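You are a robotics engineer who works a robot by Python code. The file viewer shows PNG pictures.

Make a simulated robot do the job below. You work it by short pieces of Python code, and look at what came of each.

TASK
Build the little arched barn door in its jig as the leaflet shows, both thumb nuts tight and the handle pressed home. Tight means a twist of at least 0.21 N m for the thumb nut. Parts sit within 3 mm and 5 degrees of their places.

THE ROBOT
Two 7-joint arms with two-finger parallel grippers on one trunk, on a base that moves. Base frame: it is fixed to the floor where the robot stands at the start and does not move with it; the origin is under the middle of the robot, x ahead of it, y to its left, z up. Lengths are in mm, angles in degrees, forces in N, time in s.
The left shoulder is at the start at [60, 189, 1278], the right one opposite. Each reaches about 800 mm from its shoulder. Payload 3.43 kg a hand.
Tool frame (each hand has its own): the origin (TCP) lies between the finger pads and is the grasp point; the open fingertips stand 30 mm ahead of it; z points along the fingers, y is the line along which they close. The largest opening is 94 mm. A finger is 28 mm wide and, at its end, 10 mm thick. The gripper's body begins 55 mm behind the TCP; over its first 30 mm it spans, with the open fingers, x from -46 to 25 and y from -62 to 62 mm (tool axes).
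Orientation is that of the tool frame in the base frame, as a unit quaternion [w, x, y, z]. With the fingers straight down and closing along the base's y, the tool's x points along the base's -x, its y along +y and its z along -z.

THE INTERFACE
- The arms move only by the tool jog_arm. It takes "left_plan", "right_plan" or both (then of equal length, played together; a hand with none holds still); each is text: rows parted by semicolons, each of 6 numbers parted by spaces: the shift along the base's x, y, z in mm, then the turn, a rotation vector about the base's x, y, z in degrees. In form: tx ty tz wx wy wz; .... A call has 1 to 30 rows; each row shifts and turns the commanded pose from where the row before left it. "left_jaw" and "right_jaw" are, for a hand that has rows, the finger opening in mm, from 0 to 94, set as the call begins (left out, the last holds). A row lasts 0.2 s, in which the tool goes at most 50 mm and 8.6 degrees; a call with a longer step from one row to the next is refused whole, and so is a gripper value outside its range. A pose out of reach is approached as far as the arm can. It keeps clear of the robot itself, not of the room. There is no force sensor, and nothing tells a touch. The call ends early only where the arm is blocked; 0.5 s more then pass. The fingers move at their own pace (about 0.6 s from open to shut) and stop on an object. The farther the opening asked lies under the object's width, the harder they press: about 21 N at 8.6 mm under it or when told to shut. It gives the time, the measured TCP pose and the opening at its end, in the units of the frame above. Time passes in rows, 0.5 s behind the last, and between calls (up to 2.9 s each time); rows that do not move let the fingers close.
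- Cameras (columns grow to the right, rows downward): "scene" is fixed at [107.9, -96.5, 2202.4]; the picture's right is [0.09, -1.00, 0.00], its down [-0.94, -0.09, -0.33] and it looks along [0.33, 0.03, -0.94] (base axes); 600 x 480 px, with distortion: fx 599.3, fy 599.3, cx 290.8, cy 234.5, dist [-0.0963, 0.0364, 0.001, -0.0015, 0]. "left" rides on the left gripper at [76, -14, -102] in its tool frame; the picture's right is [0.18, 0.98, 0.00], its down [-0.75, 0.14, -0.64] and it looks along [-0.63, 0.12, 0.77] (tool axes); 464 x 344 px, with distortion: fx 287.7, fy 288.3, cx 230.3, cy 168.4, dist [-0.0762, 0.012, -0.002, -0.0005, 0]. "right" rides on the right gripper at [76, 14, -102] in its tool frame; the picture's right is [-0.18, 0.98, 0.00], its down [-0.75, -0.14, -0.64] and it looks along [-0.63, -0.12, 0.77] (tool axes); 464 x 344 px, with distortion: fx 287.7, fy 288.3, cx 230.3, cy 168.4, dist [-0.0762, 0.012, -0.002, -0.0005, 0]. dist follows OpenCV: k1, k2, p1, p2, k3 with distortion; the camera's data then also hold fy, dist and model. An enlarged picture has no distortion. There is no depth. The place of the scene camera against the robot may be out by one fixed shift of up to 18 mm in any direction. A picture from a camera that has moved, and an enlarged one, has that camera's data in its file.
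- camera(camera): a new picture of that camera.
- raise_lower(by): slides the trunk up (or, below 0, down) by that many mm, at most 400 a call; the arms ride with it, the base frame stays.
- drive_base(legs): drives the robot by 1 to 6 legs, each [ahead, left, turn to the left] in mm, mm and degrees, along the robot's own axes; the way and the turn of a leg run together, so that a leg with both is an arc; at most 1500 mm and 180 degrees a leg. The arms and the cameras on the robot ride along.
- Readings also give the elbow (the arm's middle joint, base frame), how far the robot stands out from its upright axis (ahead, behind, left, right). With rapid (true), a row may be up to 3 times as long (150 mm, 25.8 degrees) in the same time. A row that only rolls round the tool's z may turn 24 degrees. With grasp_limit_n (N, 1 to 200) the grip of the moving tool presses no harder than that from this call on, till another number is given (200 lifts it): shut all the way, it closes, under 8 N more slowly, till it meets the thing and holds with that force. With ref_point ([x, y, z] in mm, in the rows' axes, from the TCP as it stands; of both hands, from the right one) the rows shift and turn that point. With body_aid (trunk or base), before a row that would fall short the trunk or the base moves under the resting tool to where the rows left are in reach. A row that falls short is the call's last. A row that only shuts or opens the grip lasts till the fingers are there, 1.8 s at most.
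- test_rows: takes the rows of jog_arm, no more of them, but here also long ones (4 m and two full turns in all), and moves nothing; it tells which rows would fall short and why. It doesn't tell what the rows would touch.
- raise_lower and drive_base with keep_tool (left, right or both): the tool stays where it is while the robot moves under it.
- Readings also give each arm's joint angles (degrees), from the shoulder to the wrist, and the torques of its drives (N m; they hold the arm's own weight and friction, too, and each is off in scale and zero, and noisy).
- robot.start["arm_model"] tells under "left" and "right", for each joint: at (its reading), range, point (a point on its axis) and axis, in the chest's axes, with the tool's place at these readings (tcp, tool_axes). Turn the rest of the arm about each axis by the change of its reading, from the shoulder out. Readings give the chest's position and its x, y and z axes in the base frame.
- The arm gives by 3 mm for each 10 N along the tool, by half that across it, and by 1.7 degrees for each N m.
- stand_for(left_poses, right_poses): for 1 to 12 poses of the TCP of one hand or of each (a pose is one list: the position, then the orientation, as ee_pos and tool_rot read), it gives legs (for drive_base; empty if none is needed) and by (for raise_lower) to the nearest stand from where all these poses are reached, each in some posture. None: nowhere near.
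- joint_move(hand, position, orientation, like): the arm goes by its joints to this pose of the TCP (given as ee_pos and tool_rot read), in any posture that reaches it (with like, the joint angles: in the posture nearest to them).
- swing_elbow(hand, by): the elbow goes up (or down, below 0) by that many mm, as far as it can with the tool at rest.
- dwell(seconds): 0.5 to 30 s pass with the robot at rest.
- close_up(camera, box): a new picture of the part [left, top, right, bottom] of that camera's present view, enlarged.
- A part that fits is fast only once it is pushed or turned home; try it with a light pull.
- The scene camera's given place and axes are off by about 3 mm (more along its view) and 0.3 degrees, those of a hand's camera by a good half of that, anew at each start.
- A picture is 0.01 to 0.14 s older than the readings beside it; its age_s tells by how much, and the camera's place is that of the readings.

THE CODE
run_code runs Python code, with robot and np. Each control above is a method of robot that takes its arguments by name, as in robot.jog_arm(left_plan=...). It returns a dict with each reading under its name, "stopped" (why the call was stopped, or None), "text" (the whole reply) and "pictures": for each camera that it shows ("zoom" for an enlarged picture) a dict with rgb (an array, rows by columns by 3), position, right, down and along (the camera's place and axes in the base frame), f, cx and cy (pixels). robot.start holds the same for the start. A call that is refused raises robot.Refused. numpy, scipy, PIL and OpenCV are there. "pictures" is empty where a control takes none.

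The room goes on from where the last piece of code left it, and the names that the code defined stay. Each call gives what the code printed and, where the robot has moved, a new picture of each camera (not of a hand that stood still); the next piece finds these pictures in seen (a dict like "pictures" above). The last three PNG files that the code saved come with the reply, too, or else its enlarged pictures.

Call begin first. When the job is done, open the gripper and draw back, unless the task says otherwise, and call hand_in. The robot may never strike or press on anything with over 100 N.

Request:
begin()

```text
The code runs in /workdir/runs/start0.
clock: 0.0
left_ee_pos: [480.6, 207.3, 1117.4]
left_tool_rot: [-0.001, 0.0, 1.0, 0.0]
left_opening: 93.8
left_joint angles: [2.4, 36.0, 2.3, 101.8, 0.0, 39.9, -2.4]
left_joint torques: [0.31, -15.34, -9.33, -5.23, 0.0, 0.01, -0.05]
left_elbow: [279.0, 197.4, 1506.9]
right_ee_pos: [329.3, -121.2, 1094.8]
right_tool_rot: [0.0, 0.0, 1.0, 0.0]
right_opening: 94.3
right_joint angles: [-14.3, 15.5, 17.0, 129.1, 0.0, 18.3, 14.4]
right_joint torques: [0.37, -7.8, -8.38, -2.02, -0.08, -0.06, -0.11]
right_elbow: [213.5, -151.1, 1545.5]
trunk travel left (down, up): [-850.0, 140.0]
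robot x, y, heading: [2.0, -0.3, -0.0]
stands out: [527.0, 230.0, 268.0, 268.0]
chest position: [1.5, -0.2, 1278.3]
chest axes: [[1.0, 0.0, -0.0016], [0.0, 1.0, -0.0003], [0.0016, 0.0003, 1.0]]
at 0 s; pictures: scene, right, left
```

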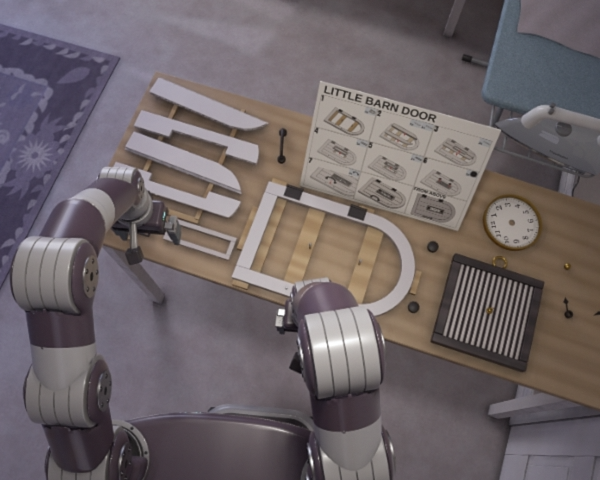

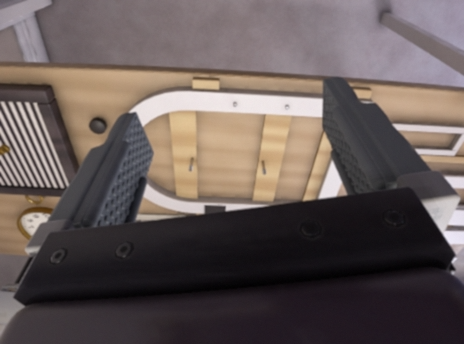

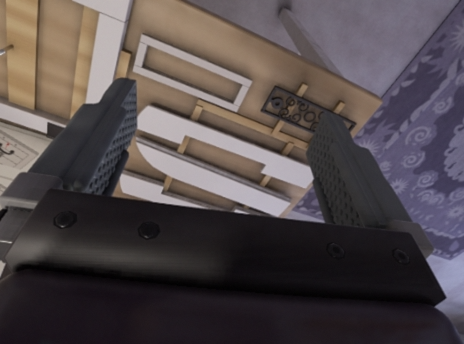

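```python
from PIL import Image
import cv2, json
def save(p,name,scale=1):
    im=Image.fromarray(np.asarray(p['rgb']).astype(np.uint8))
    if scale!=1: im=im.resize((int(im.width*scale),int(im.height*scale)),Image.LANCZOS)
    im.save(name)
print(robot.start.keys())
r=robot.close_up(camera='scene',box=[295,70,505,240])
print({k:(v if k!='rgb' else v.shape) for k,v in r['pictures']['zoom'].items()})
save(r['pictures']['zoom'],'a.png')
r=robot.close_up(camera='scene',box=[300,90,400,170])
save(r['pictures']['zoom'],'b.png')
r=robot.close_up(camera='scene',box=[390,105,490,185])
save(r['pictures']['zoom'],'c.png')
print(robot.start['arm_model'])
print(r['text'])
```

```text
dict_keys(['stopped', 'text', 'clock', 'left_ee_pos', 'left_tool_rot', 'left_opening', 'left_joint angles', 'left_joint torques', 'left_elbow', 'right_ee_pos', 'right_tool_rot', 'right_opening', 'right_joint angles', 'right_joint torques', 'right_elbow', 'trunk travel left (down, up)', 'robot x, y, heading', 'stands out', 'chest position', 'chest axes', 'pictures', 'arm_model'])
{'position': array([ 107.9,  -96.5, 2202.4]), 'right': array([ 0.0942, -0.9956,  0.    ]), 'down': array([-0.9381, -0.0887, -0.3349]), 'along': array([ 0.3334,  0.0315, -0.9423]), 'f': 1653.0, 'cx': -7.7, 'cy': 463.4, 'age_s': 0.079, 'rgb': (479, 600, 3)}
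{'left': {'at': [2.36, 36.01, 2.3, 101.79, 0.0, 39.87, -2.36], 'range': [[-129.0, 129.0], [-18.0, 155.0], [-26.0, 95.0], [2.0, 147.0], [-164.0, 164.0], [-115.0, 55.0], [-172.0, 172.0]], 'point': [[58.1, 188.5, -99.5], [57.9, 188.5, 0.5], [151.0, 192.3, 129.1], [276.4, 197.5, 232.4], [358.5, 200.9, 188.4], [476.6, 205.8, 47.5], [476.7, 205.8, -22.5]], 'axis': [[-0.0016, -0.0003, 1.0], [-0.0412, 0.9992, 0.0002], [-0.0412, 0.9992, 0.0002], [-0.0412, 0.9992, 0.0002], [-0.6421, -0.0266, 0.7661], [-0.0412, 0.9992, 0.0002], [-0.0022, -0.0003, 1.0]], 'slides': [False, False, False, False, False, False, False], 'tcp': [477.0, 205.8, -157.5], 'tool_axes': [[-1.0, 0.0, -0.0022], [0.0, 1.0, 0.0003], [0.0022, 0.0003, -1.0]]}, 'right': {'at': [-14.32, 15.55, 17.03, 129.07, -0.04, 18.33, 14.36], 'range': [[-129.0, 129.0], [-18.0, 155.0], [-26.0, 95.0], [2.0, 147.0], [-164.0, 164.0], [-115.0, 55.0], [-172.0, 172.0]], 'point': [[58.1, -189.1, -99.6], [57.9, -189.2, 0.4], [98.9, -178.7, 153.5], [209.9, -150.3, 268.8], [268.3, -135.4, 197.7], [324.7, -121.1, 23.2], [324.9, -121.1, -46.8]], 'axis': [[0.0016, 0.0003, -1.0], [-0.2473, 0.9689, -0.0002], [-0.2473, 0.9689, -0.0002], [-0.2473, 0.9689, -0.0002], [0.3067, 0.0781, -0.9486], [-0.2479, 0.9688, -0.0004], [0.0022, 0.0002, -1.0]], 'slides': [False, False, False, False, False, False, False], 'tcp': [325.2, -121.0, -181.8], 'tool_axes': [[-1.0, 0.0, -0.0022], [0.0, 1.0, 0.0002], [0.0022, 0.0002, -1.0]]}}
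5.82 times; it has an f, cx and cy of its own
at 0 s; pictures: a.png, b.png, c.png
```

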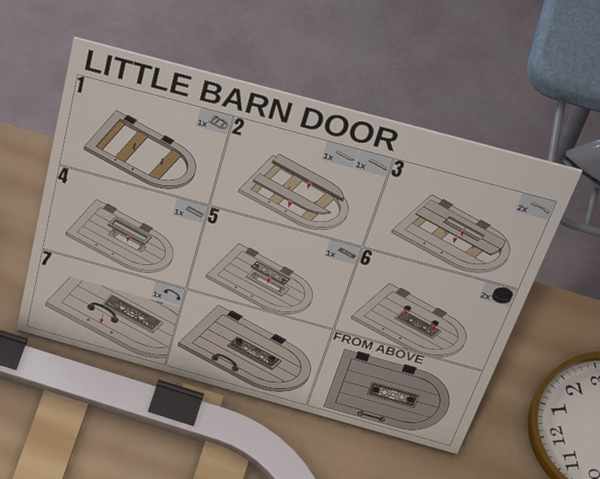

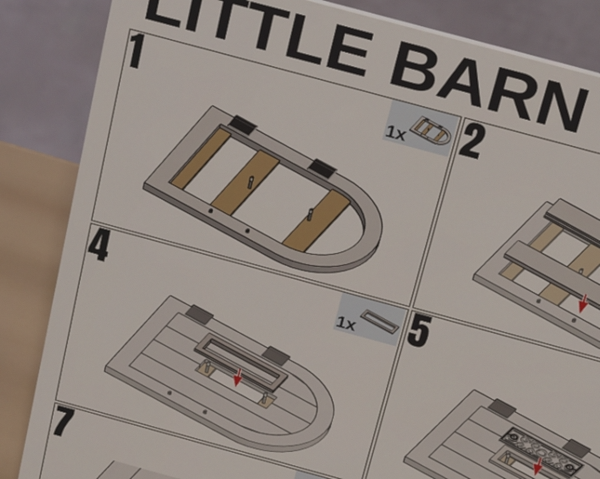

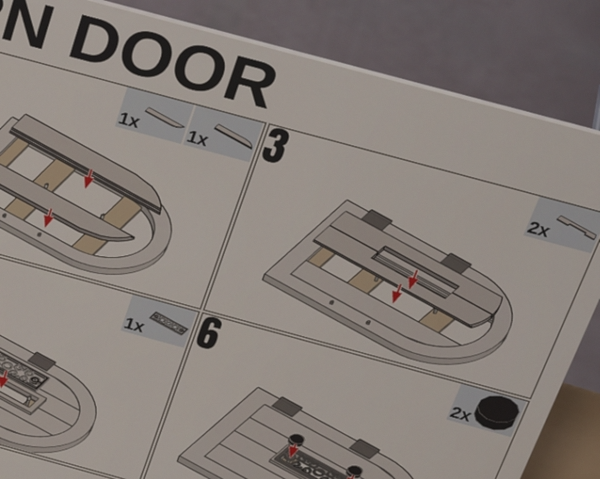

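```python
for n,b in zip('abc',[[300,140,390,212],[345,145,435,217],[400,160,490,232]]):
    r=robot.close_up(camera='scene',box=b)
    save(r['pictures']['zoom'],n+'.png',1.5)
```

```text
at 0 s; pictures: a.png, b.png, c.png
```

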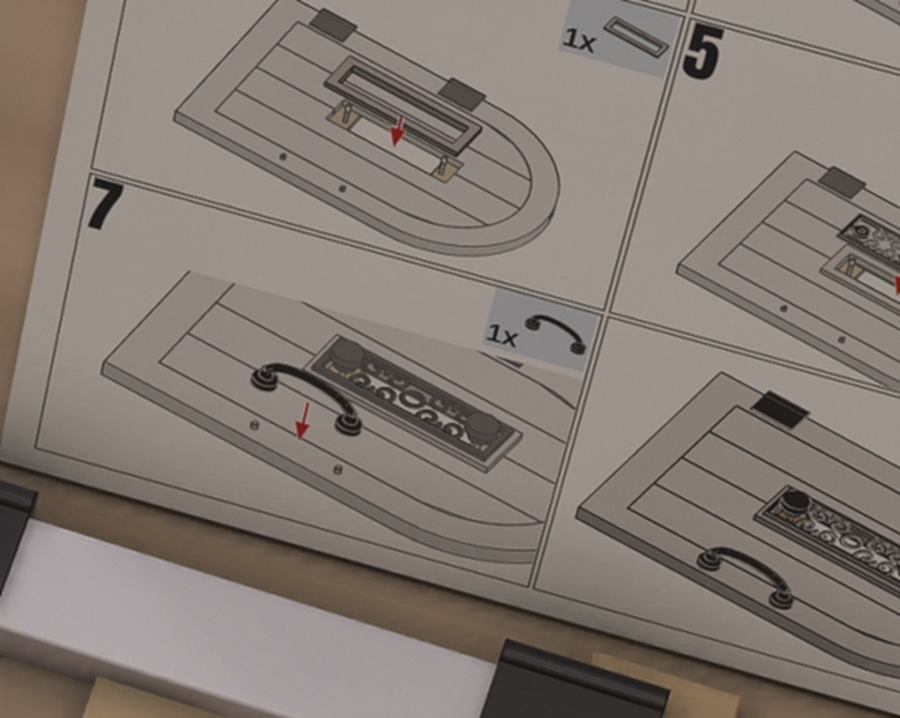

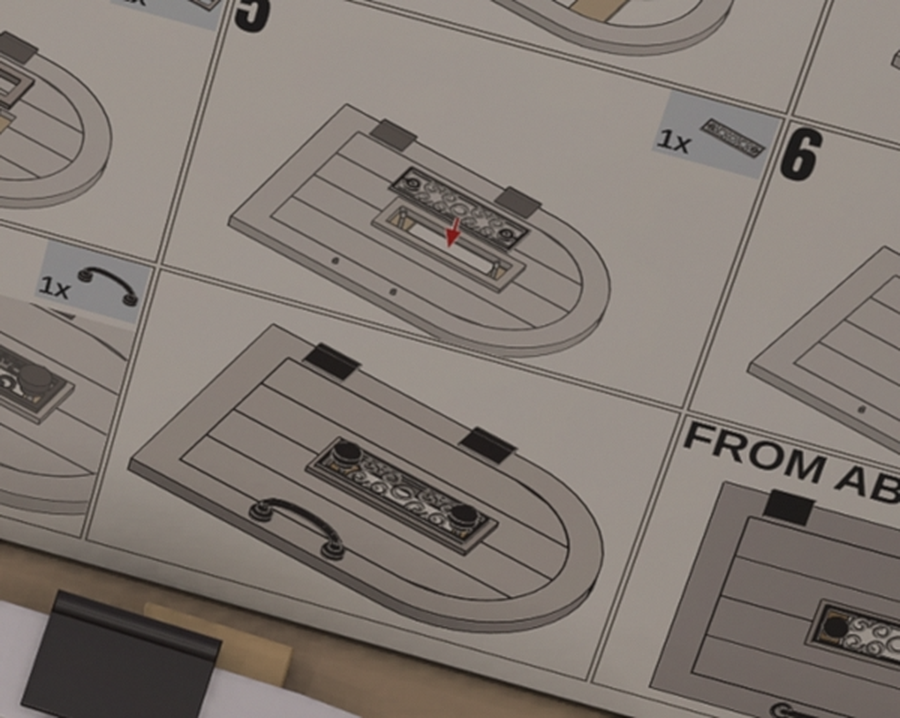

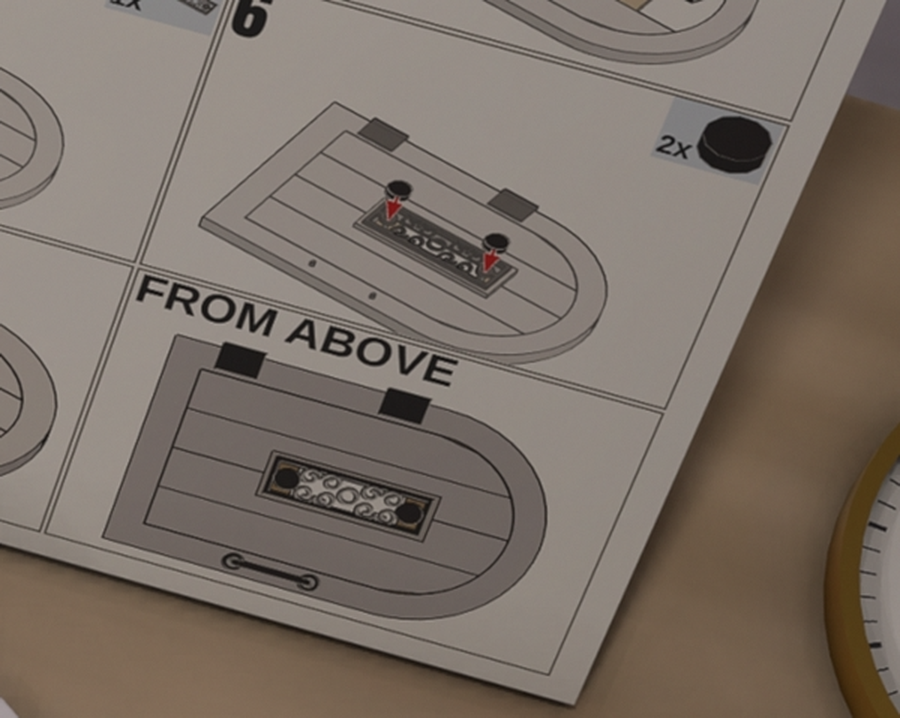

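```python
for n,b in zip('abc',[[100,65,300,265],[220,160,460,340],[360,100,450,172]]):
    r=robot.close_up(camera='scene',box=b)
    save(r['pictures']['zoom'],n+'.png',1.5)
```

```text
at 0 s; pictures: a.png, b.png, c.png
```

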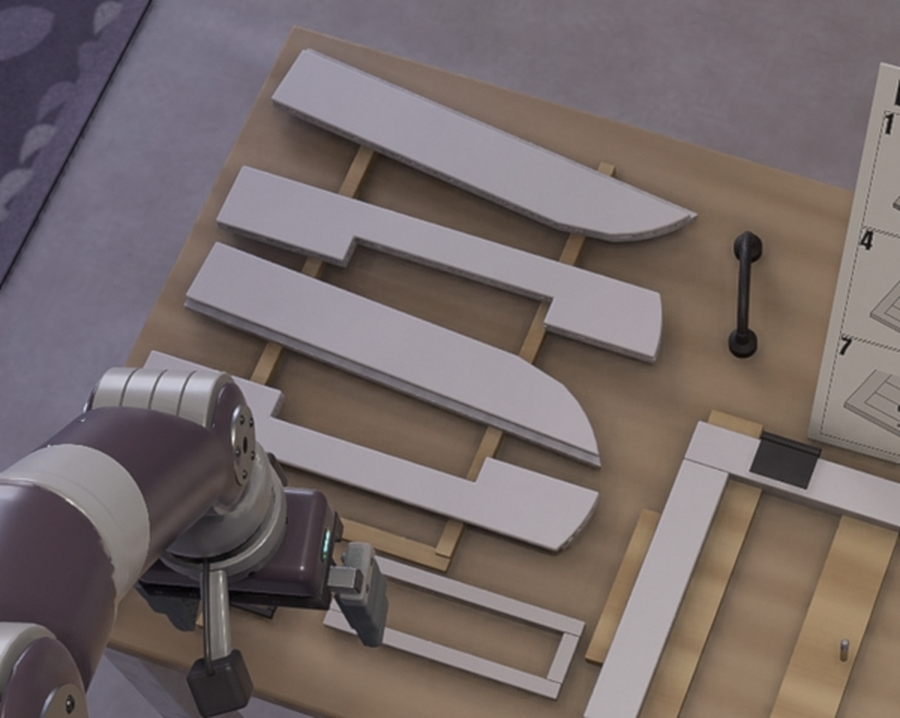

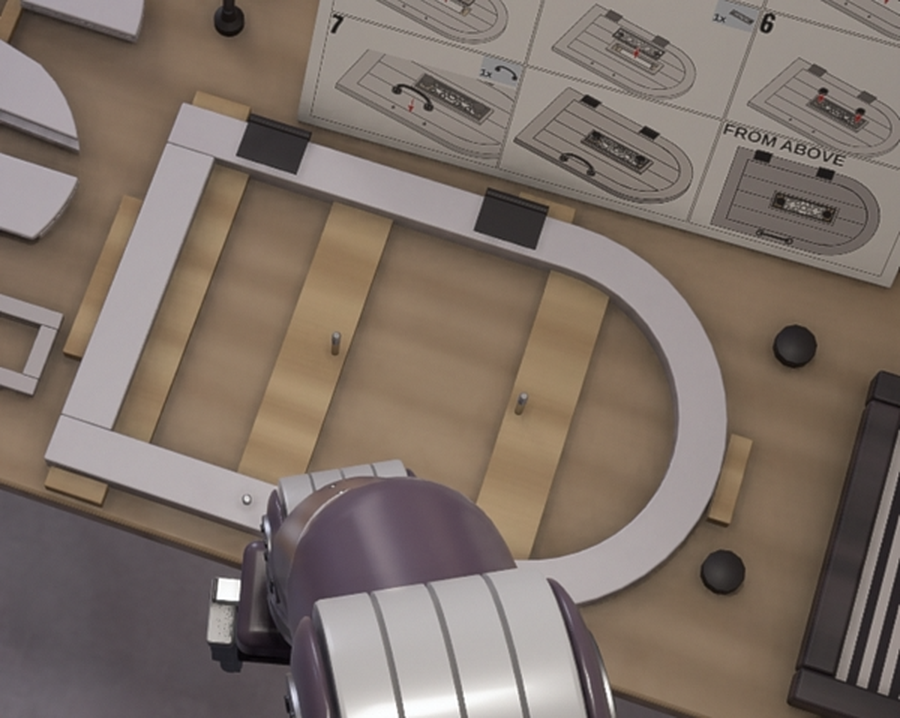

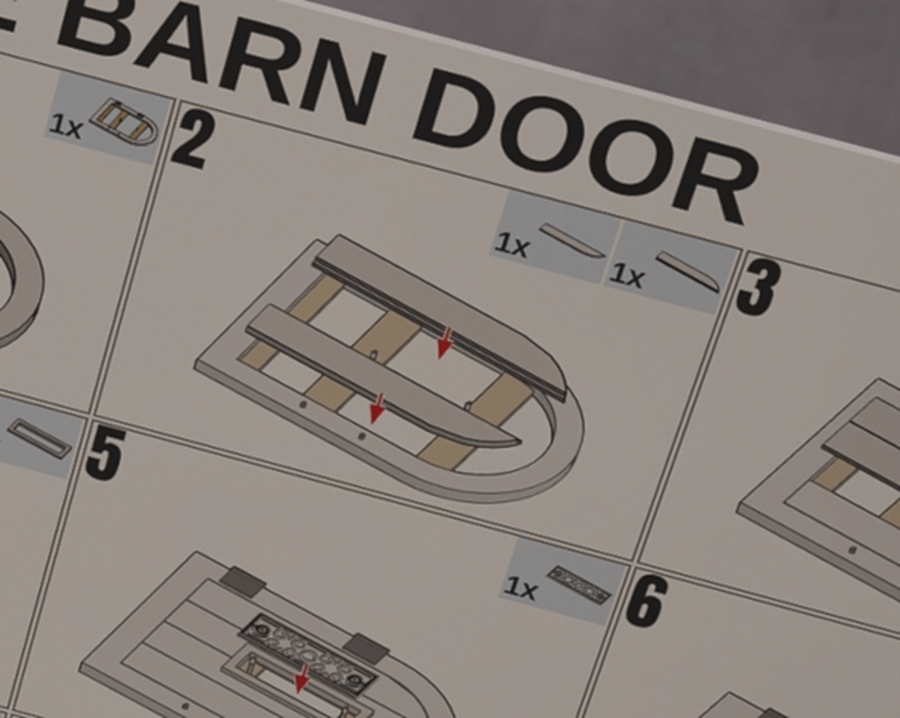

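```python
import time
from scipy.spatial.transform import Rotation as Rot
np.set_printoptions(precision=2,suppress=True,linewidth=160)
P0=robot.start['pictures']
for c in P0: print(c,{k:(v if k!='rgb' else v.shape) for k,v in P0[c].items()})
def Kd(p):
    K=np.array([[p['f'],0,p['cx']],[0,p.get('fy',p['f']),p['cy']],[0,0,1.]])
    d=np.array(p.get('dist',[0,0,0,0,0]),float)
    return K,d
def Rc(p):
    M=np.array([p['right'],p['down'],p['along']],float).T
    U,_,Vt=np.linalg.svd(M); return U@Vt
def ray(p,u,v):
    K,d=Kd(p)
    x=cv2.undistortPoints(np.array([[[u,v]]],float),K,d)[0,0]
    r=Rc(p)@np.array([x[0],x[1],1]); return np.array(p['position'],float),r/np.linalg.norm(r)
def onz(p,u,v,z):
    o,r=ray(p,u,v); return o+r*(z-o[2])/r[2]
def proj(p,X):
    K,d=Kd(p); X=np.asarray(X,float).reshape(-1,3)
    Xc=(X-np.array(p['position']))@Rc(p)
    x=Xc[:,0]/Xc[:,2]; y=Xc[:,1]/Xc[:,2]; r2=x*x+y*y
    k=1+d[0]*r2+d[1]*r2*r2+d[4]*r2**3
    xd=x*k+2*d[2]*x*y+d[3]*(r2+2*x*x); yd=y*k+d[2]*(r2+2*y*y)+2*d[3]*x*y
    out=np.stack([K[0,0]*xd+K[0,2],K[1,1]*yd+K[1,2]],1)
    out[(Xc[:,2]<=0)|(r2>3)]=-1e4
    return out
def tri(obs):
    A=np.zeros((3,3));b=np.zeros(3);rs=[]
    for p,u,v in obs:
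        o,r=ray(p,u,v);M=np.eye(3)-np.outer(r,r);A+=M;b+=M@o;rs.append((o,M))
    X=np.linalg.solve(A,b)
    return X,[round(float(np.linalg.norm(M@(X-o))),2) for o,M in rs]
print(tri([(P0['scene'],432,246.5),(P0['right'],97,125)]))
print(tri([(P0['scene'],413,307.5),(P0['right'],97,125)]))
print(tri([(P0['scene'],287,289),(P0['right'],287,106)]))
save(P0['right'],'a.png',2);save(P0['left'],'b.png',2)
```

```text
scene {'position': array([ 107.9,  -96.5, 2202.4]), 'right': array([ 0.09, -1.  ,  0.  ]), 'down': array([-0.94, -0.09, -0.33]), 'along': array([ 0.33,  0.03, -0.94]), 'f': 599.3, 'cx': 290.8, 'cy': 234.5, 'fy': 599.3, 'dist': array([-0.1 ,  0.04,  0.  , -0.  ,  0.  ]), 'model': 'radial', 'age_s': 0.079, 'rgb': (480, 600, 3)}
right {'position': array([ 252. , -105.5, 1196.9]), 'right': array([ 0.18,  0.98, -0.  ]), 'down': array([ 0.76, -0.14,  0.64]), 'along': array([ 0.63, -0.12, -0.77]), 'f': 287.7, 'cx': 230.3, 'cy': 168.4, 'fy': 288.3, 'dist': array([-0.08,  0.01, -0.  , -0.  ,  0.  ]), 'model': 'radial', 'age_s': 0.037, 'rgb': (344, 464, 3)}
left {'position': array([ 405.3,  192.9, 1219.7]), 'right': array([-0.18,  0.98, -0.  ]), 'down': array([0.75, 0.14, 0.64]), 'along': array([ 0.63,  0.12, -0.77]), 'f': 287.7, 'cx': 230.3, 'cy': 168.4, 'fy': 288.3, 'dist': array([-0.08,  0.01, -0.  , -0.  ,  0.  ]), 'model': 'radial', 'age_s': 0.027, 'rgb': (344, 464, 3)}
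(array([ 590.81, -449.49,  652.47]), [66.56, 66.56])
(array([ 444.72, -357.11,  808.  ]), [0.53, 0.53])
(array([461.58, -57.36, 815.97]), [3.41, 3.41])
at 0 s; pictures: a.png, b.png
```

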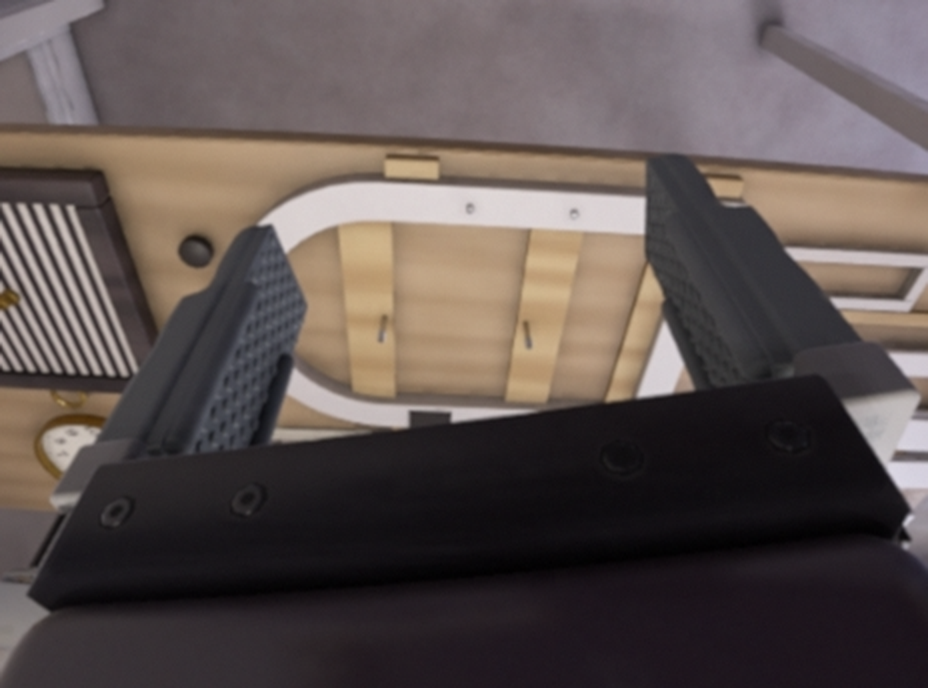

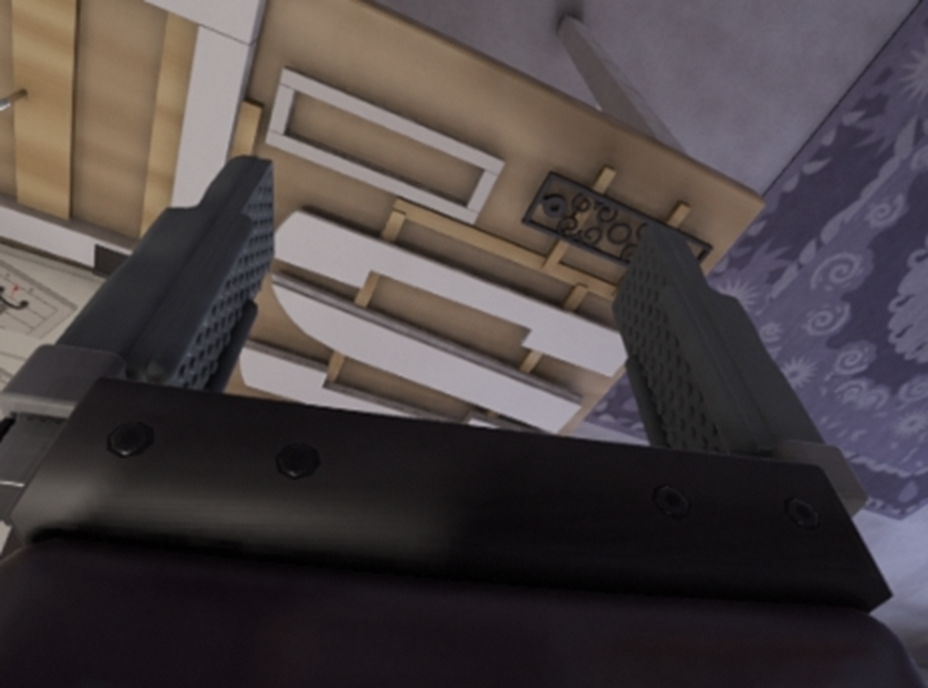

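```python
def ortho(p,c,w,h,z,s=1.0,ang=0,grid=50,name=None):
    # image: up = +A (ang from base x), left = +B ; c centre in (A,B) coords ; s px/mm
    W,H=int(w*s),int(h*s)
    jj,ii=np.meshgrid(np.arange(W),np.arange(H))
    A=c[0]+(H/2-ii)/s; B=c[1]+(W/2-jj)/s
    ca,sa=np.cos(np.radians(ang)),np.sin(np.radians(ang))
    X=np.stack([ca*A-sa*B,sa*A+ca*B,np.full(A.shape,z)],-1)
    uv=proj(p,X).reshape(H,W,2).astype(np.float32)
    im=cv2.remap(np.asarray(p['rgb']).astype(np.uint8),uv[...,0],uv[...,1],cv2.INTER_CUBIC)
    if grid:
        ov=im.copy()
        for a in np.arange(np.ceil(A.min()/grid)*grid,A.max(),grid):
            i=int(round(H/2-(a-c[0])*s)); cv2.line(ov,(0,i),(W,i),(0,255,255),1)
        for b in np.arange(np.ceil(B.min()/grid)*grid,B.max(),grid):
            j=int(round(W/2-(b-c[1])*s)); cv2.line(ov,(j,0),(j,H),(0,255,255),1)
        im=cv2.addWeighted(im,0.75,ov,0.25,0)
        for a in np.arange(np.ceil(A.min()/grid)*grid,A.max(),grid):
            i=int(round(H/2-(a-c[0])*s)); cv2.putText(im,'%g'%a,(2,i-2),0,0.4,(255,255,0),1)
        for b in np.arange(np.ceil(B.min()/grid)*grid,B.max(),grid):
            j=int(round(W/2-(b-c[1])*s)); cv2.putText(im,'%g'%b,(j+2,12),0,0.4,(255,255,0),1)
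    if name: Image.fromarray(im).save(name)
    return im
_=ortho(P0['scene'],(550,0),1400,1100,800,s=0.8,grid=100,name='a.png')
a=onz(P0['scene'],268,182,810);b=onz(P0['scene'],366,213,810);print(a,b,np.degrees(np.arctan2(*(a-b)[[1,0]]))-90)
```

```text
[736.42  21.25 810.  ] [ 675.17 -231.96  810.  ] -13.596925713955116
at 0 s; pictures: a.png
```

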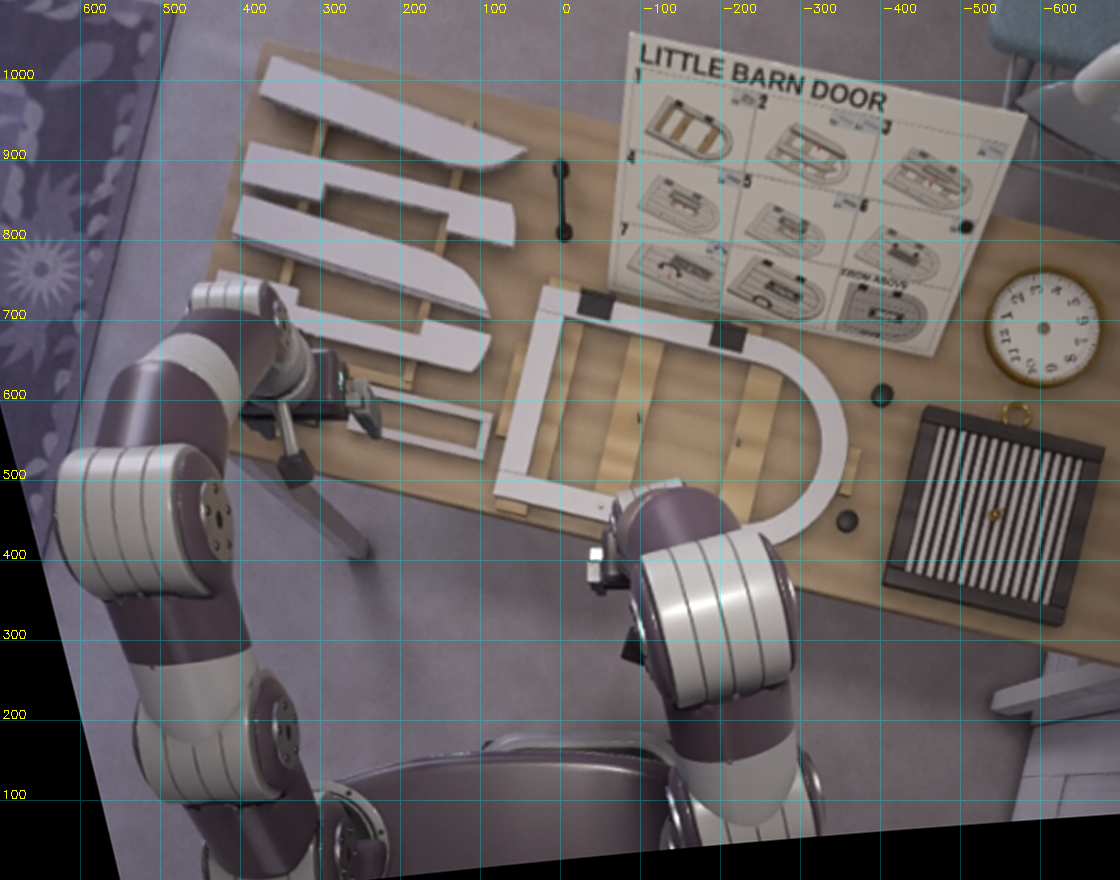

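```python
ANG=-13.6
RT=Rot.from_euler('z',ANG,degrees=True).as_matrix()
def W(t): return RT@np.asarray(t,float)     # table -> world
def T(w): return RT.T@np.asarray(w,float)   # world -> table
S=dict(robot.start)
def upd(r):
    for k,v in r.items():
        if k not in('pictures',): S[k]=v
    if r.get('stopped'): print('STOPPED:',r['stopped'])
    return r
def q2R(q): return Rot.from_quat([q[1],q[2],q[3],q[0]]).as_matrix()
def R2q(R):
    q=Rot.from_matrix(R).as_quat(); return [float(q[3]),float(q[0]),float(q[1]),float(q[2])]
def pose(h): return np.array(S[h+'_ee_pos'],float),q2R(S[h+'_tool_rot'])
RD=np.diag([-1.,1,-1])
def Rdown(yaw=0,tilt=0,roll=0):
    # yaw in table frame; yaw 0: camera on the near side, closing along B. tilt>0: about tool y, camera looks more straight down
    return RT@Rot.from_euler('z',yaw,degrees=True).as_matrix()@RD@Rot.from_euler('y',tilt,degrees=True).as_matrix()@Rot.from_euler('x',roll,degrees=True).as_matrix()
def rows_to(h,p,R,step=40,astep=7,n=None,ease=True,frm=None):
    p0,R0=frm if frm else pose(h)
    d=np.asarray(p,float)-p0
    w=Rot.from_matrix(R@R0.T).as_rotvec(degrees=True)
    if n is None: n=int(max(1,np.ceil(np.linalg.norm(d)/step),np.ceil(np.linalg.norm(w)/astep)))
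    return [np.r_[d,w]/n]*n
def txt(rows): return '; '.join(' '.join('%.3f'%x for x in r) for r in rows)
def jog(h,rows,jaw=None,**kw):
    for i in range(0,len(rows),30):
        a={h+'_plan':txt(rows[i:i+30])}
        if jaw is not None: a[h+'_jaw']=jaw
        r=upd(robot.jog_arm(**a,**kw))
        if r.get('stopped'): break
    return r
def show(h):
    p,R=pose(h); Rt=RT.T@R
    yaw=np.degrees(np.arctan2(-Rt[0,1],Rt[1,1]))
    print(h,'T',T(p),'yaw %.2f'%yaw,'z',Rt[:,2].round(3).tolist(),'open',S[h+'_opening'],'q',S[h+'_joint angles'])
def go(h,t,R=None,jaw=None,step=40,astep=7,quiet=False,**kw):
    if R is None: R=pose(h)[1]
    r=jog(h,rows_to(h,W(t),R,step,astep),jaw,**kw)
    if not quiet: show(h)
    return r
show('left');show('right')
print(onz(P0['scene'],215,412,1250),onz(P0['scene'],250,405,300))
print(robot.test_rows(left_plan='-200 250 0 0 0 0',right_plan='0 -330 0 0 0 0')['text'])
```

```text
left T [ 418.38  314.5  1117.4 ] yaw 13.60 z [-0.002, -0.0, -1.0] open 93.8 q [2.4, 36.0, 2.3, 101.8, 0.0, 39.9, -2.4]
right T [ 348.57  -40.37 1094.8 ] yaw 13.60 z [0.0, 0.0, -1.0] open 94.3 q [-14.3, 15.5, 17.0, 129.1, 0.0, 18.3, 14.4]
[ 145.55   24.02 1250.  ] [214.52  39.55 300.  ]
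every row is in reach
at 0 s; pictures: scene
```

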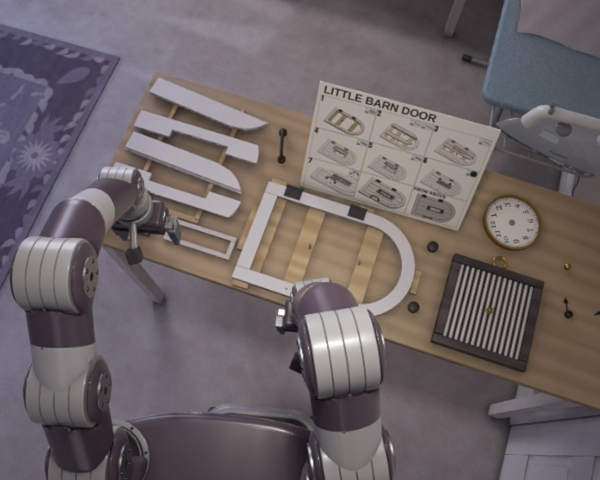

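```python
r=upd(robot.jog_arm(left_plan=txt([np.array([-200,250,0,0,0,0])/10]*10),right_plan=txt([np.array([-60,-330,0,0,0,0])/10]*10)))
print(r['text'])
ov={}
for n,b in dict(all=[90,60,460,356],pl=[100,70,280,214],pl2=[95,150,255,278],fr=[222,165,432,333]).items():
    ov[n]=robot.close_up(camera='scene',box=b)['pictures']['zoom']
save(ov['pl'],'a.png',1.6);save(ov['pl2'],'b.png',1.6);save(ov['fr'],'c.png',1.6)
```

```text
clock: 2.5
left_ee_pos: [280.9, 457.0, 1117.0]
left_tool_rot: [0.001, -0.001, 1.0, -0.002]
left_opening: 93.8
left_joint angles: [50.7, 24.2, 8.5, 116.6, 0.3, 30.8, -51.0]
left_joint torques: [0.02, -12.32, -8.07, -4.28, 0.01, -0.09, -0.05]
left_elbow: [173.4, 329.8, 1539.6]
right_ee_pos: [267.1, -451.2, 1092.5]
right_tool_rot: [0.0, 0.0, 1.0, 0.002]
right_opening: 94.3
right_joint angles: [51.9, 23.0, 15.3, 116.3, 0.3, 25.6, -52.2]
right_joint torques: [0.03, -9.85, -9.2, -2.3, -0.06, -0.11, -0.13]
right_elbow: [176.7, -339.7, 1525.6]
left joints allow a turn about the tool's z of: [120.0, -220.0]
right joints allow a turn about the tool's z of: [220.0, -120.0]
trunk travel left (down, up): [-850.0, 140.0]
robot x, y, heading: [2.0, -0.3, -0.0]
stands out: [335.0, 230.0, 519.0, 514.0]
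chest position: [-0.1, -0.0, 1278.2]
chest axes: [[1.0, -0.0001, -0.0004], [0.0001, 1.0, 0.0001], [0.0004, -0.0001, 1.0]]
at 2 s; pictures: scene, right, left, a.png, b.png, c.png
```

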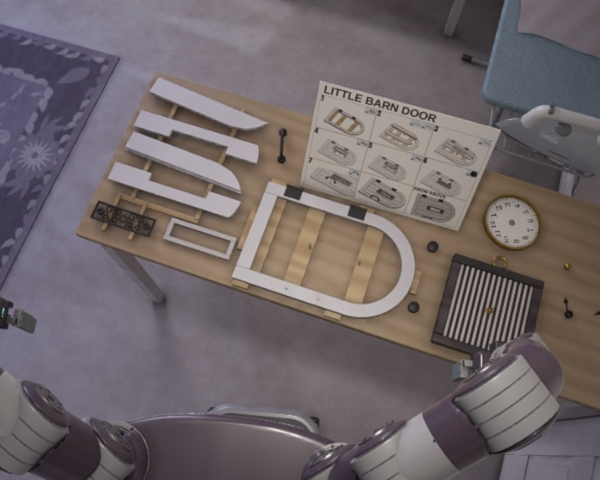

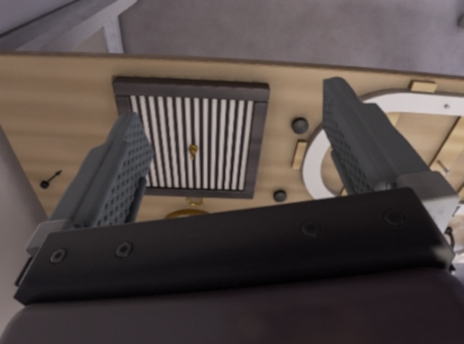

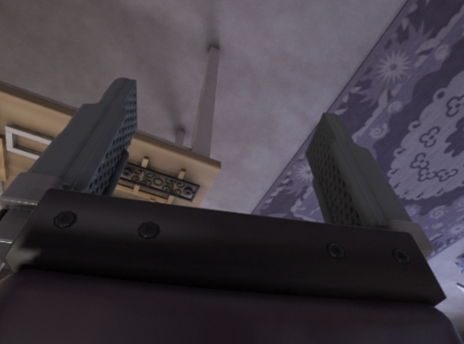

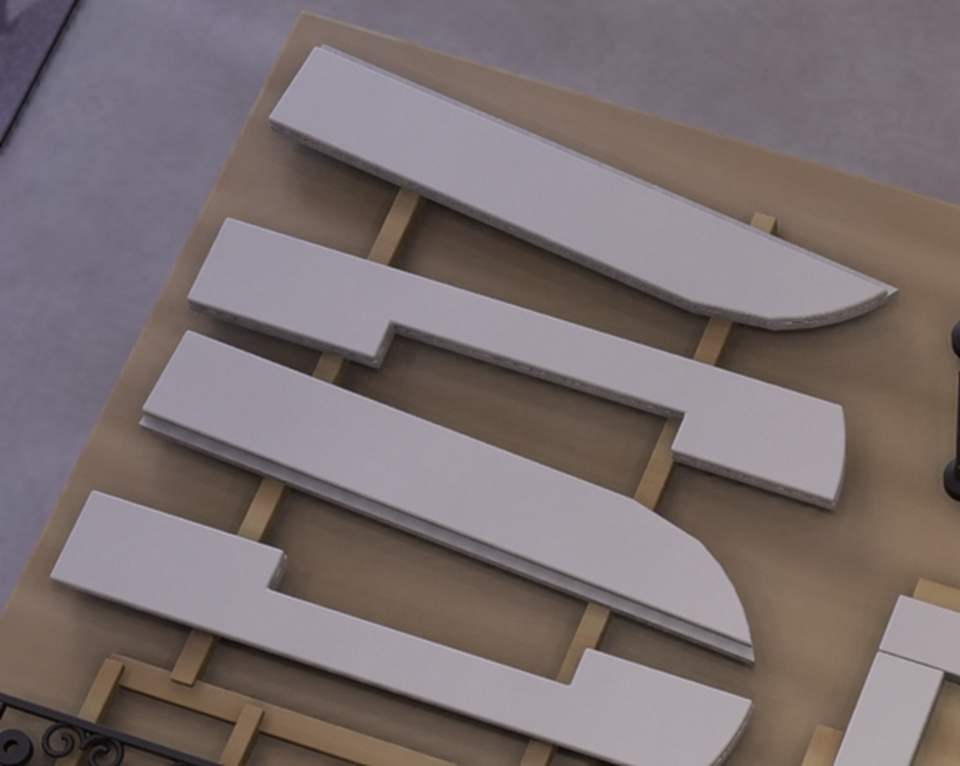

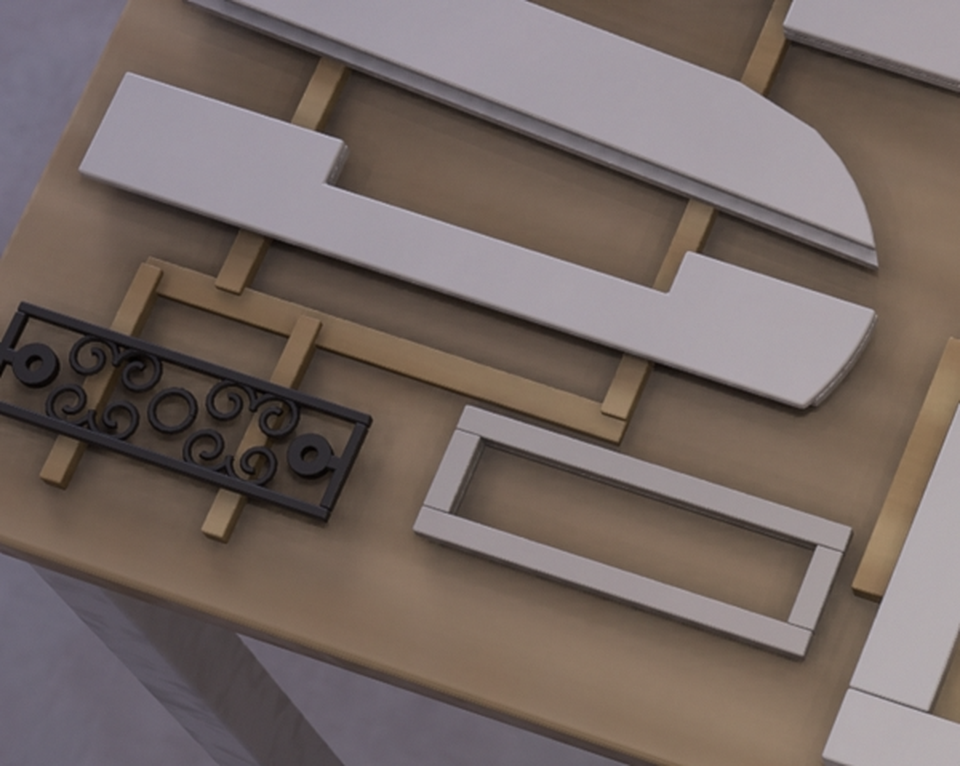

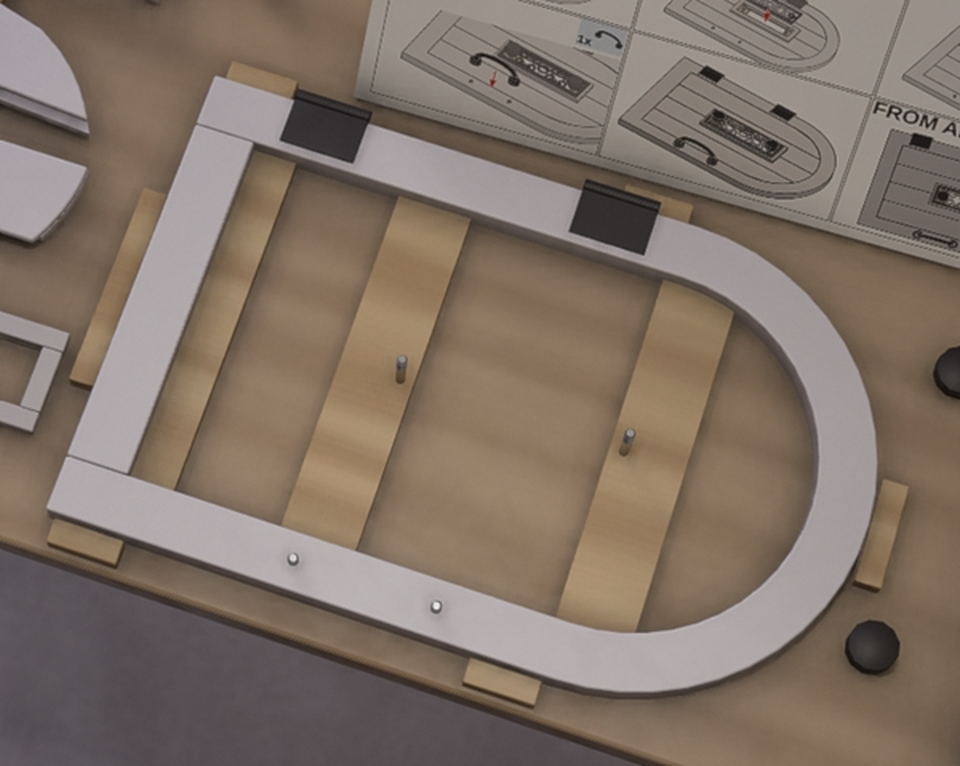

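```python
def zoom(cam,box): return robot.close_up(camera=cam,box=[float(x) for x in box])['pictures']['zoom']
def tiles(x0,y0,x1,y1):
    out=[]
    for y in np.arange(y0,y1,72):
        for x in np.arange(x0,x1,92):
            out.append(zoom('scene',[x,y,x+100,y+80]))
    return out
def orthoM(ps,c,w,h,z,s=2.0,grid=50,name=None,ang=None,marks=None):
    ang=ANG if ang is None else ang
    Wd,H=int(w*s),int(h*s)
    jj,ii=np.meshgrid(np.arange(Wd),np.arange(H))
    A=c[0]+(H/2-ii)/s; B=c[1]+(Wd/2-jj)/s
    ca,sa=np.cos(np.radians(ang)),np.sin(np.radians(ang))
    X=np.stack([ca*A-sa*B,sa*A+ca*B,np.full(A.shape,float(z))],-1)
    acc=np.zeros((H,Wd,3));ws=np.zeros((H,Wd))
    if isinstance(ps,dict): ps=[ps]
    for p in ps:
        uv=proj(p,X).reshape(H,Wd,2).astype(np.float32)
        hh,ww=p['rgb'].shape[:2]
        wt=np.clip(np.minimum(np.minimum(uv[...,0],ww-1-uv[...,0]),np.minimum(uv[...,1],hh-1-uv[...,1])),0,40)
        if wt.max()<=0: continue
        im=cv2.remap(np.asarray(p['rgb']).astype(np.uint8),uv[...,0],uv[...,1],cv2.INTER_CUBIC)
        acc+=im*wt[...,None];ws+=wt
    im=(acc/np.maximum(ws,1e-6)[...,None]).astype(np.uint8); raw=im.copy()
    if grid:
        ov=im.copy()
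        As=np.arange(np.ceil(A.min()/grid)*grid,A.max(),grid);Bs=np.arange(np.ceil(B.min()/grid)*grid,B.max(),grid)
        for a in As:
            i=int(round(H/2-(a-c[0])*s)); cv2.line(ov,(0,i),(Wd,i),(0,255,255),1)
        for b in Bs:
            j=int(round(Wd/2-(b-c[1])*s)); cv2.line(ov,(j,0),(j,H),(0,255,255),1)
        im=cv2.addWeighted(im,0.78,ov,0.22,0)
        for a in As: cv2.putText(im,'%g'%a,(2,int(round(H/2-(a-c[0])*s))-2),0,0.4,(255,255,0),1)
        for b in Bs: cv2.putText(im,'%g'%b,(int(round(Wd/2-(b-c[1])*s))+2,12),0,0.4,(255,255,0),1)
    if marks is not None:
        for m in marks:
            m=np.asarray(m,float).reshape(-1,np.shape(m)[-1])
            pts=np.stack([Wd/2-(m[:,1]-c[1])*s,H/2-(m[:,0]-c[0])*s],1)
            if len(pts)==1: cv2.drawMarker(im,tuple(int(round(x)) for x in pts[0]),(255,0,0),cv2.MARKER_CROSS,12,1)
            else: cv2.polylines(im,[np.round(pts*16).astype(np.int32)],False,(255,0,0),1,cv2.LINE_AA,4)
    if name: Image.fromarray(im).save(name)
    return raw
ref0=tiles(75,65,450,335)
full0=seen['scene']
print(len(ref0))
_=orthoM(ref0,(560,0),520,330,812,s=2.4,name='a.png')
_=orthoM(ref0,(680,380),480,540,812,s=2.0,name='b.png')
```

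```text
20
at 2 s; pictures: a.png, b.png
```

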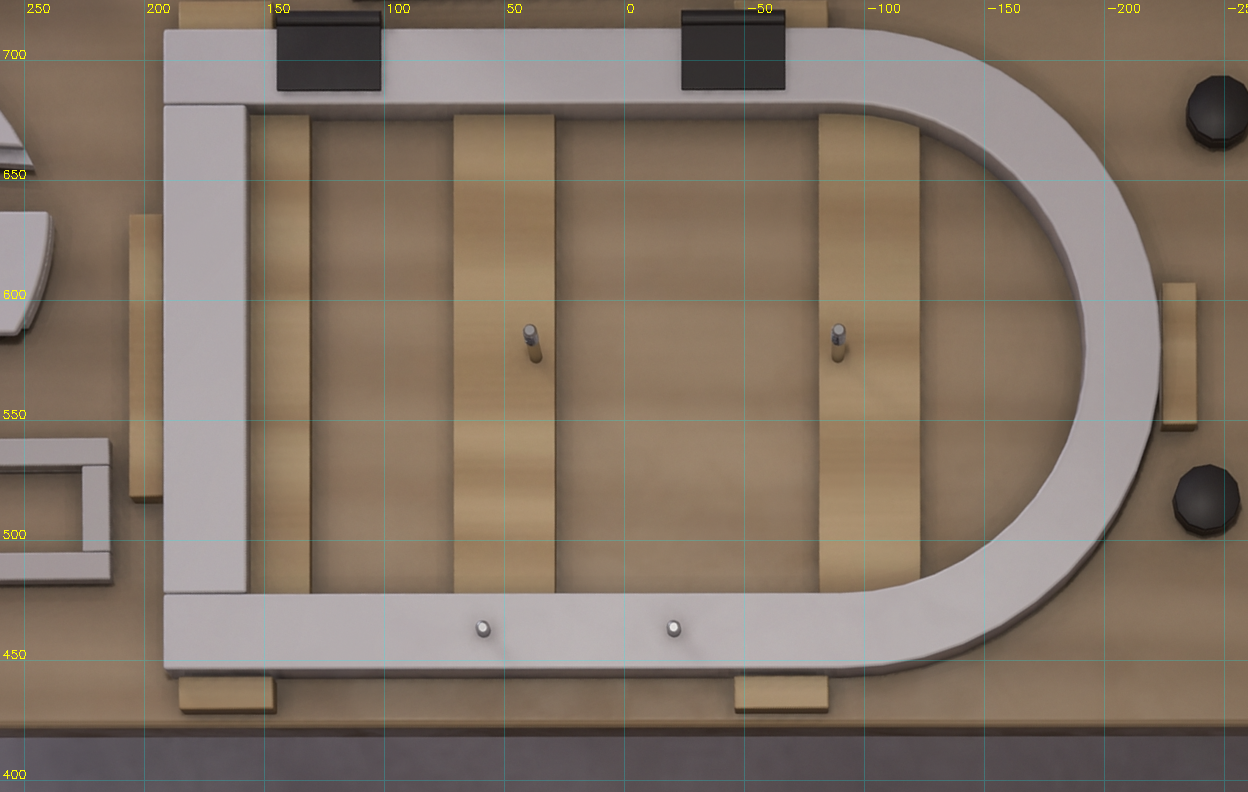

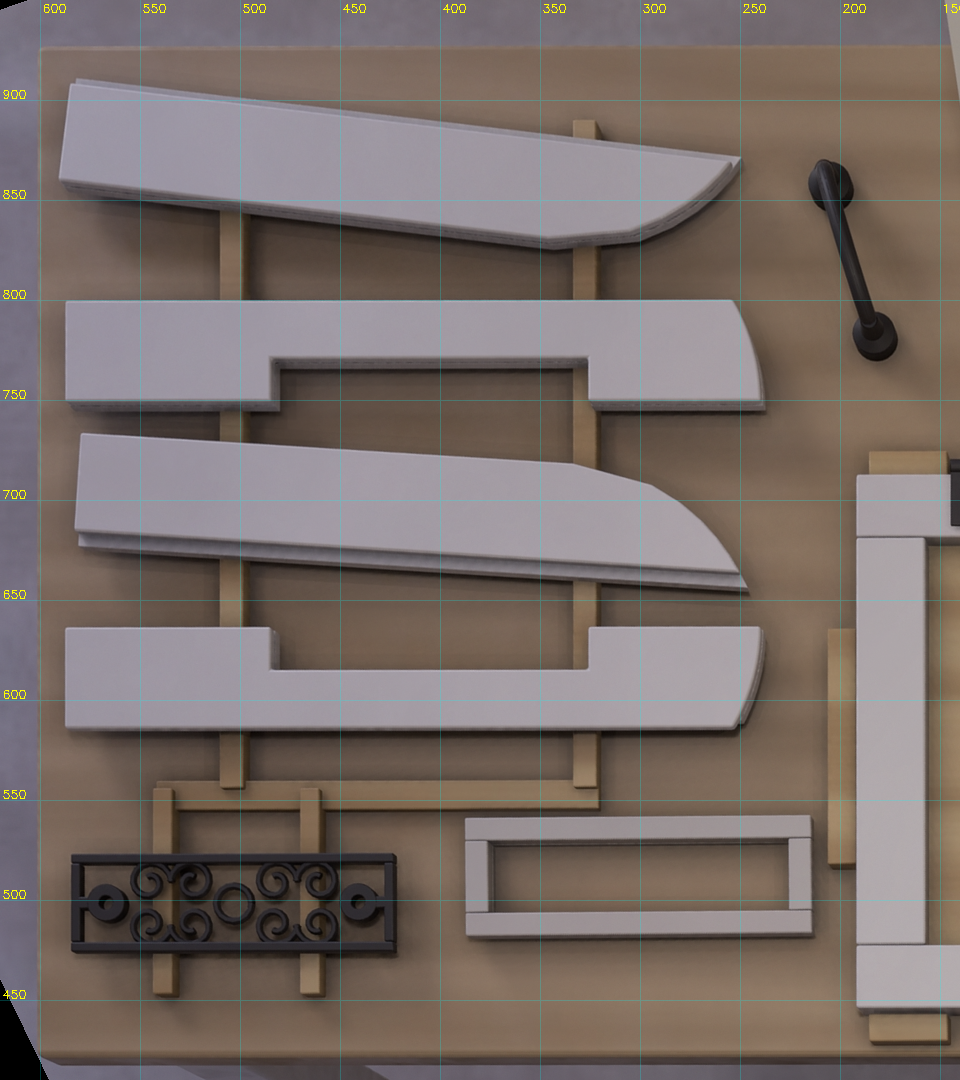

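```python
print('leg foot',T(onz(full0,160,302,0)))
go('right',T([230,-560,1120]),Rdown(112,-15),astep=8)
print(S['stands out'])
```

```text
leg foot [452.2  564.35   0.  ]
right T [ 355.69 -478.07 1118.5 ] yaw 101.58 z [-0.061, 0.229, -0.971] open 94.3 q [66.9, 37.5, 8.6, 91.6, 6.1, 55.3, -158.9]
[336.0, 230.0, 519.0, 675.0]
at 6 s; pictures: scene, right
```

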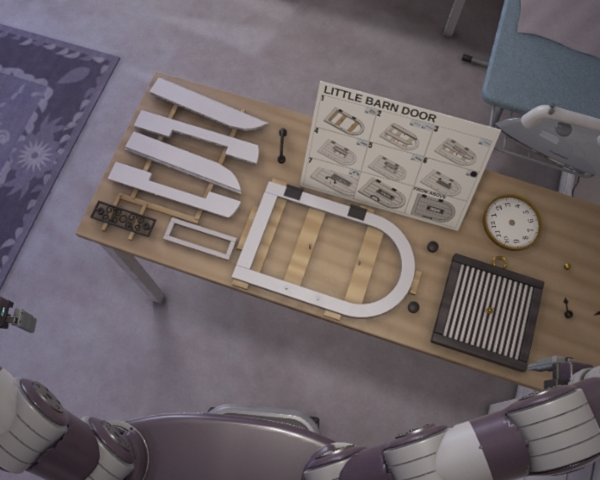

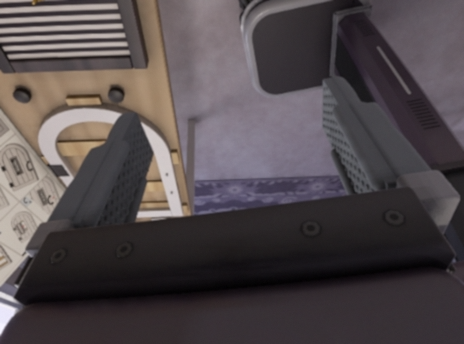

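```python
go('right',T([200,-520,1100]),Rdown(-20),astep=8)
def drive_to(A,B,head=ANG,**kw):
    x,y,h=S['robot x, y, heading']
    d=W([A,B,0])[:2]-np.array([x,y])
    c,s=np.cos(np.radians(h)),np.sin(np.radians(h))
    legs=[]
    if abs(head-h)>0.4:
        legs.append([0,0,head-h]); c,s=np.cos(np.radians(head)),np.sin(np.radians(head))
    legs.append([c*d[0]+s*d[1],-s*d[0]+c*d[1],0])
    r=upd(robot.drive_base(legs=[[float(v) for v in l] for l in legs],**kw))
    x,y,h=S['robot x, y, heading'];print('base',T([x,y,0]),h)
    return r
r=drive_to(150,170)
print(r['text'])
```

```text
right T [ 316.18 -455.53 1099.2 ] yaw -20.01 z [-0.002, 0.008, -1.0] open 94.3 q [67.1, 24.7, 16.3, 110.0, 0.2, 29.4, -33.6]
base [147.75 177.31   0.  ] -13.4
clock: 12.7
left_ee_pos: [567.6, 513.4, 1117.2]
left_tool_rot: [-0.001, 0.118, 0.993, -0.001]
left_opening: 93.8
left_joint angles: [50.6, 24.8, 8.8, 116.5, -0.1, 29.9, -50.5]
left_joint torques: [0.5, -12.9, -8.29, -4.4, 0.01, 0.11, -0.06]
left_elbow: [434.1, 412.9, 1542.0]
right_ee_pos: [260.3, -415.4, 1100.3]
right_tool_rot: [-0.001, 0.399, 0.917, 0.001]
right_opening: 94.3
right_joint angles: [67.1, 24.7, 16.3, 110.1, 0.2, 29.2, -33.7]
right_joint torques: [0.3, -9.92, -9.79, -2.94, -0.11, -0.17, -0.08]
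right_elbow: [232.1, -259.7, 1523.6]
trunk travel left (down, up): [-856.0, 134.0]
robot x, y, heading: [185.3, 137.6, -13.4]
stands out: [337.0, 262.0, 521.0, 577.0]
chest position: [187.0, 134.6, 1283.9]
chest axes: [[0.9723, -0.2335, -0.0013], [0.2335, 0.9723, -0.0007], [0.0014, 0.0004, 1.0]]
at 13 s; pictures: scene, right, left
```

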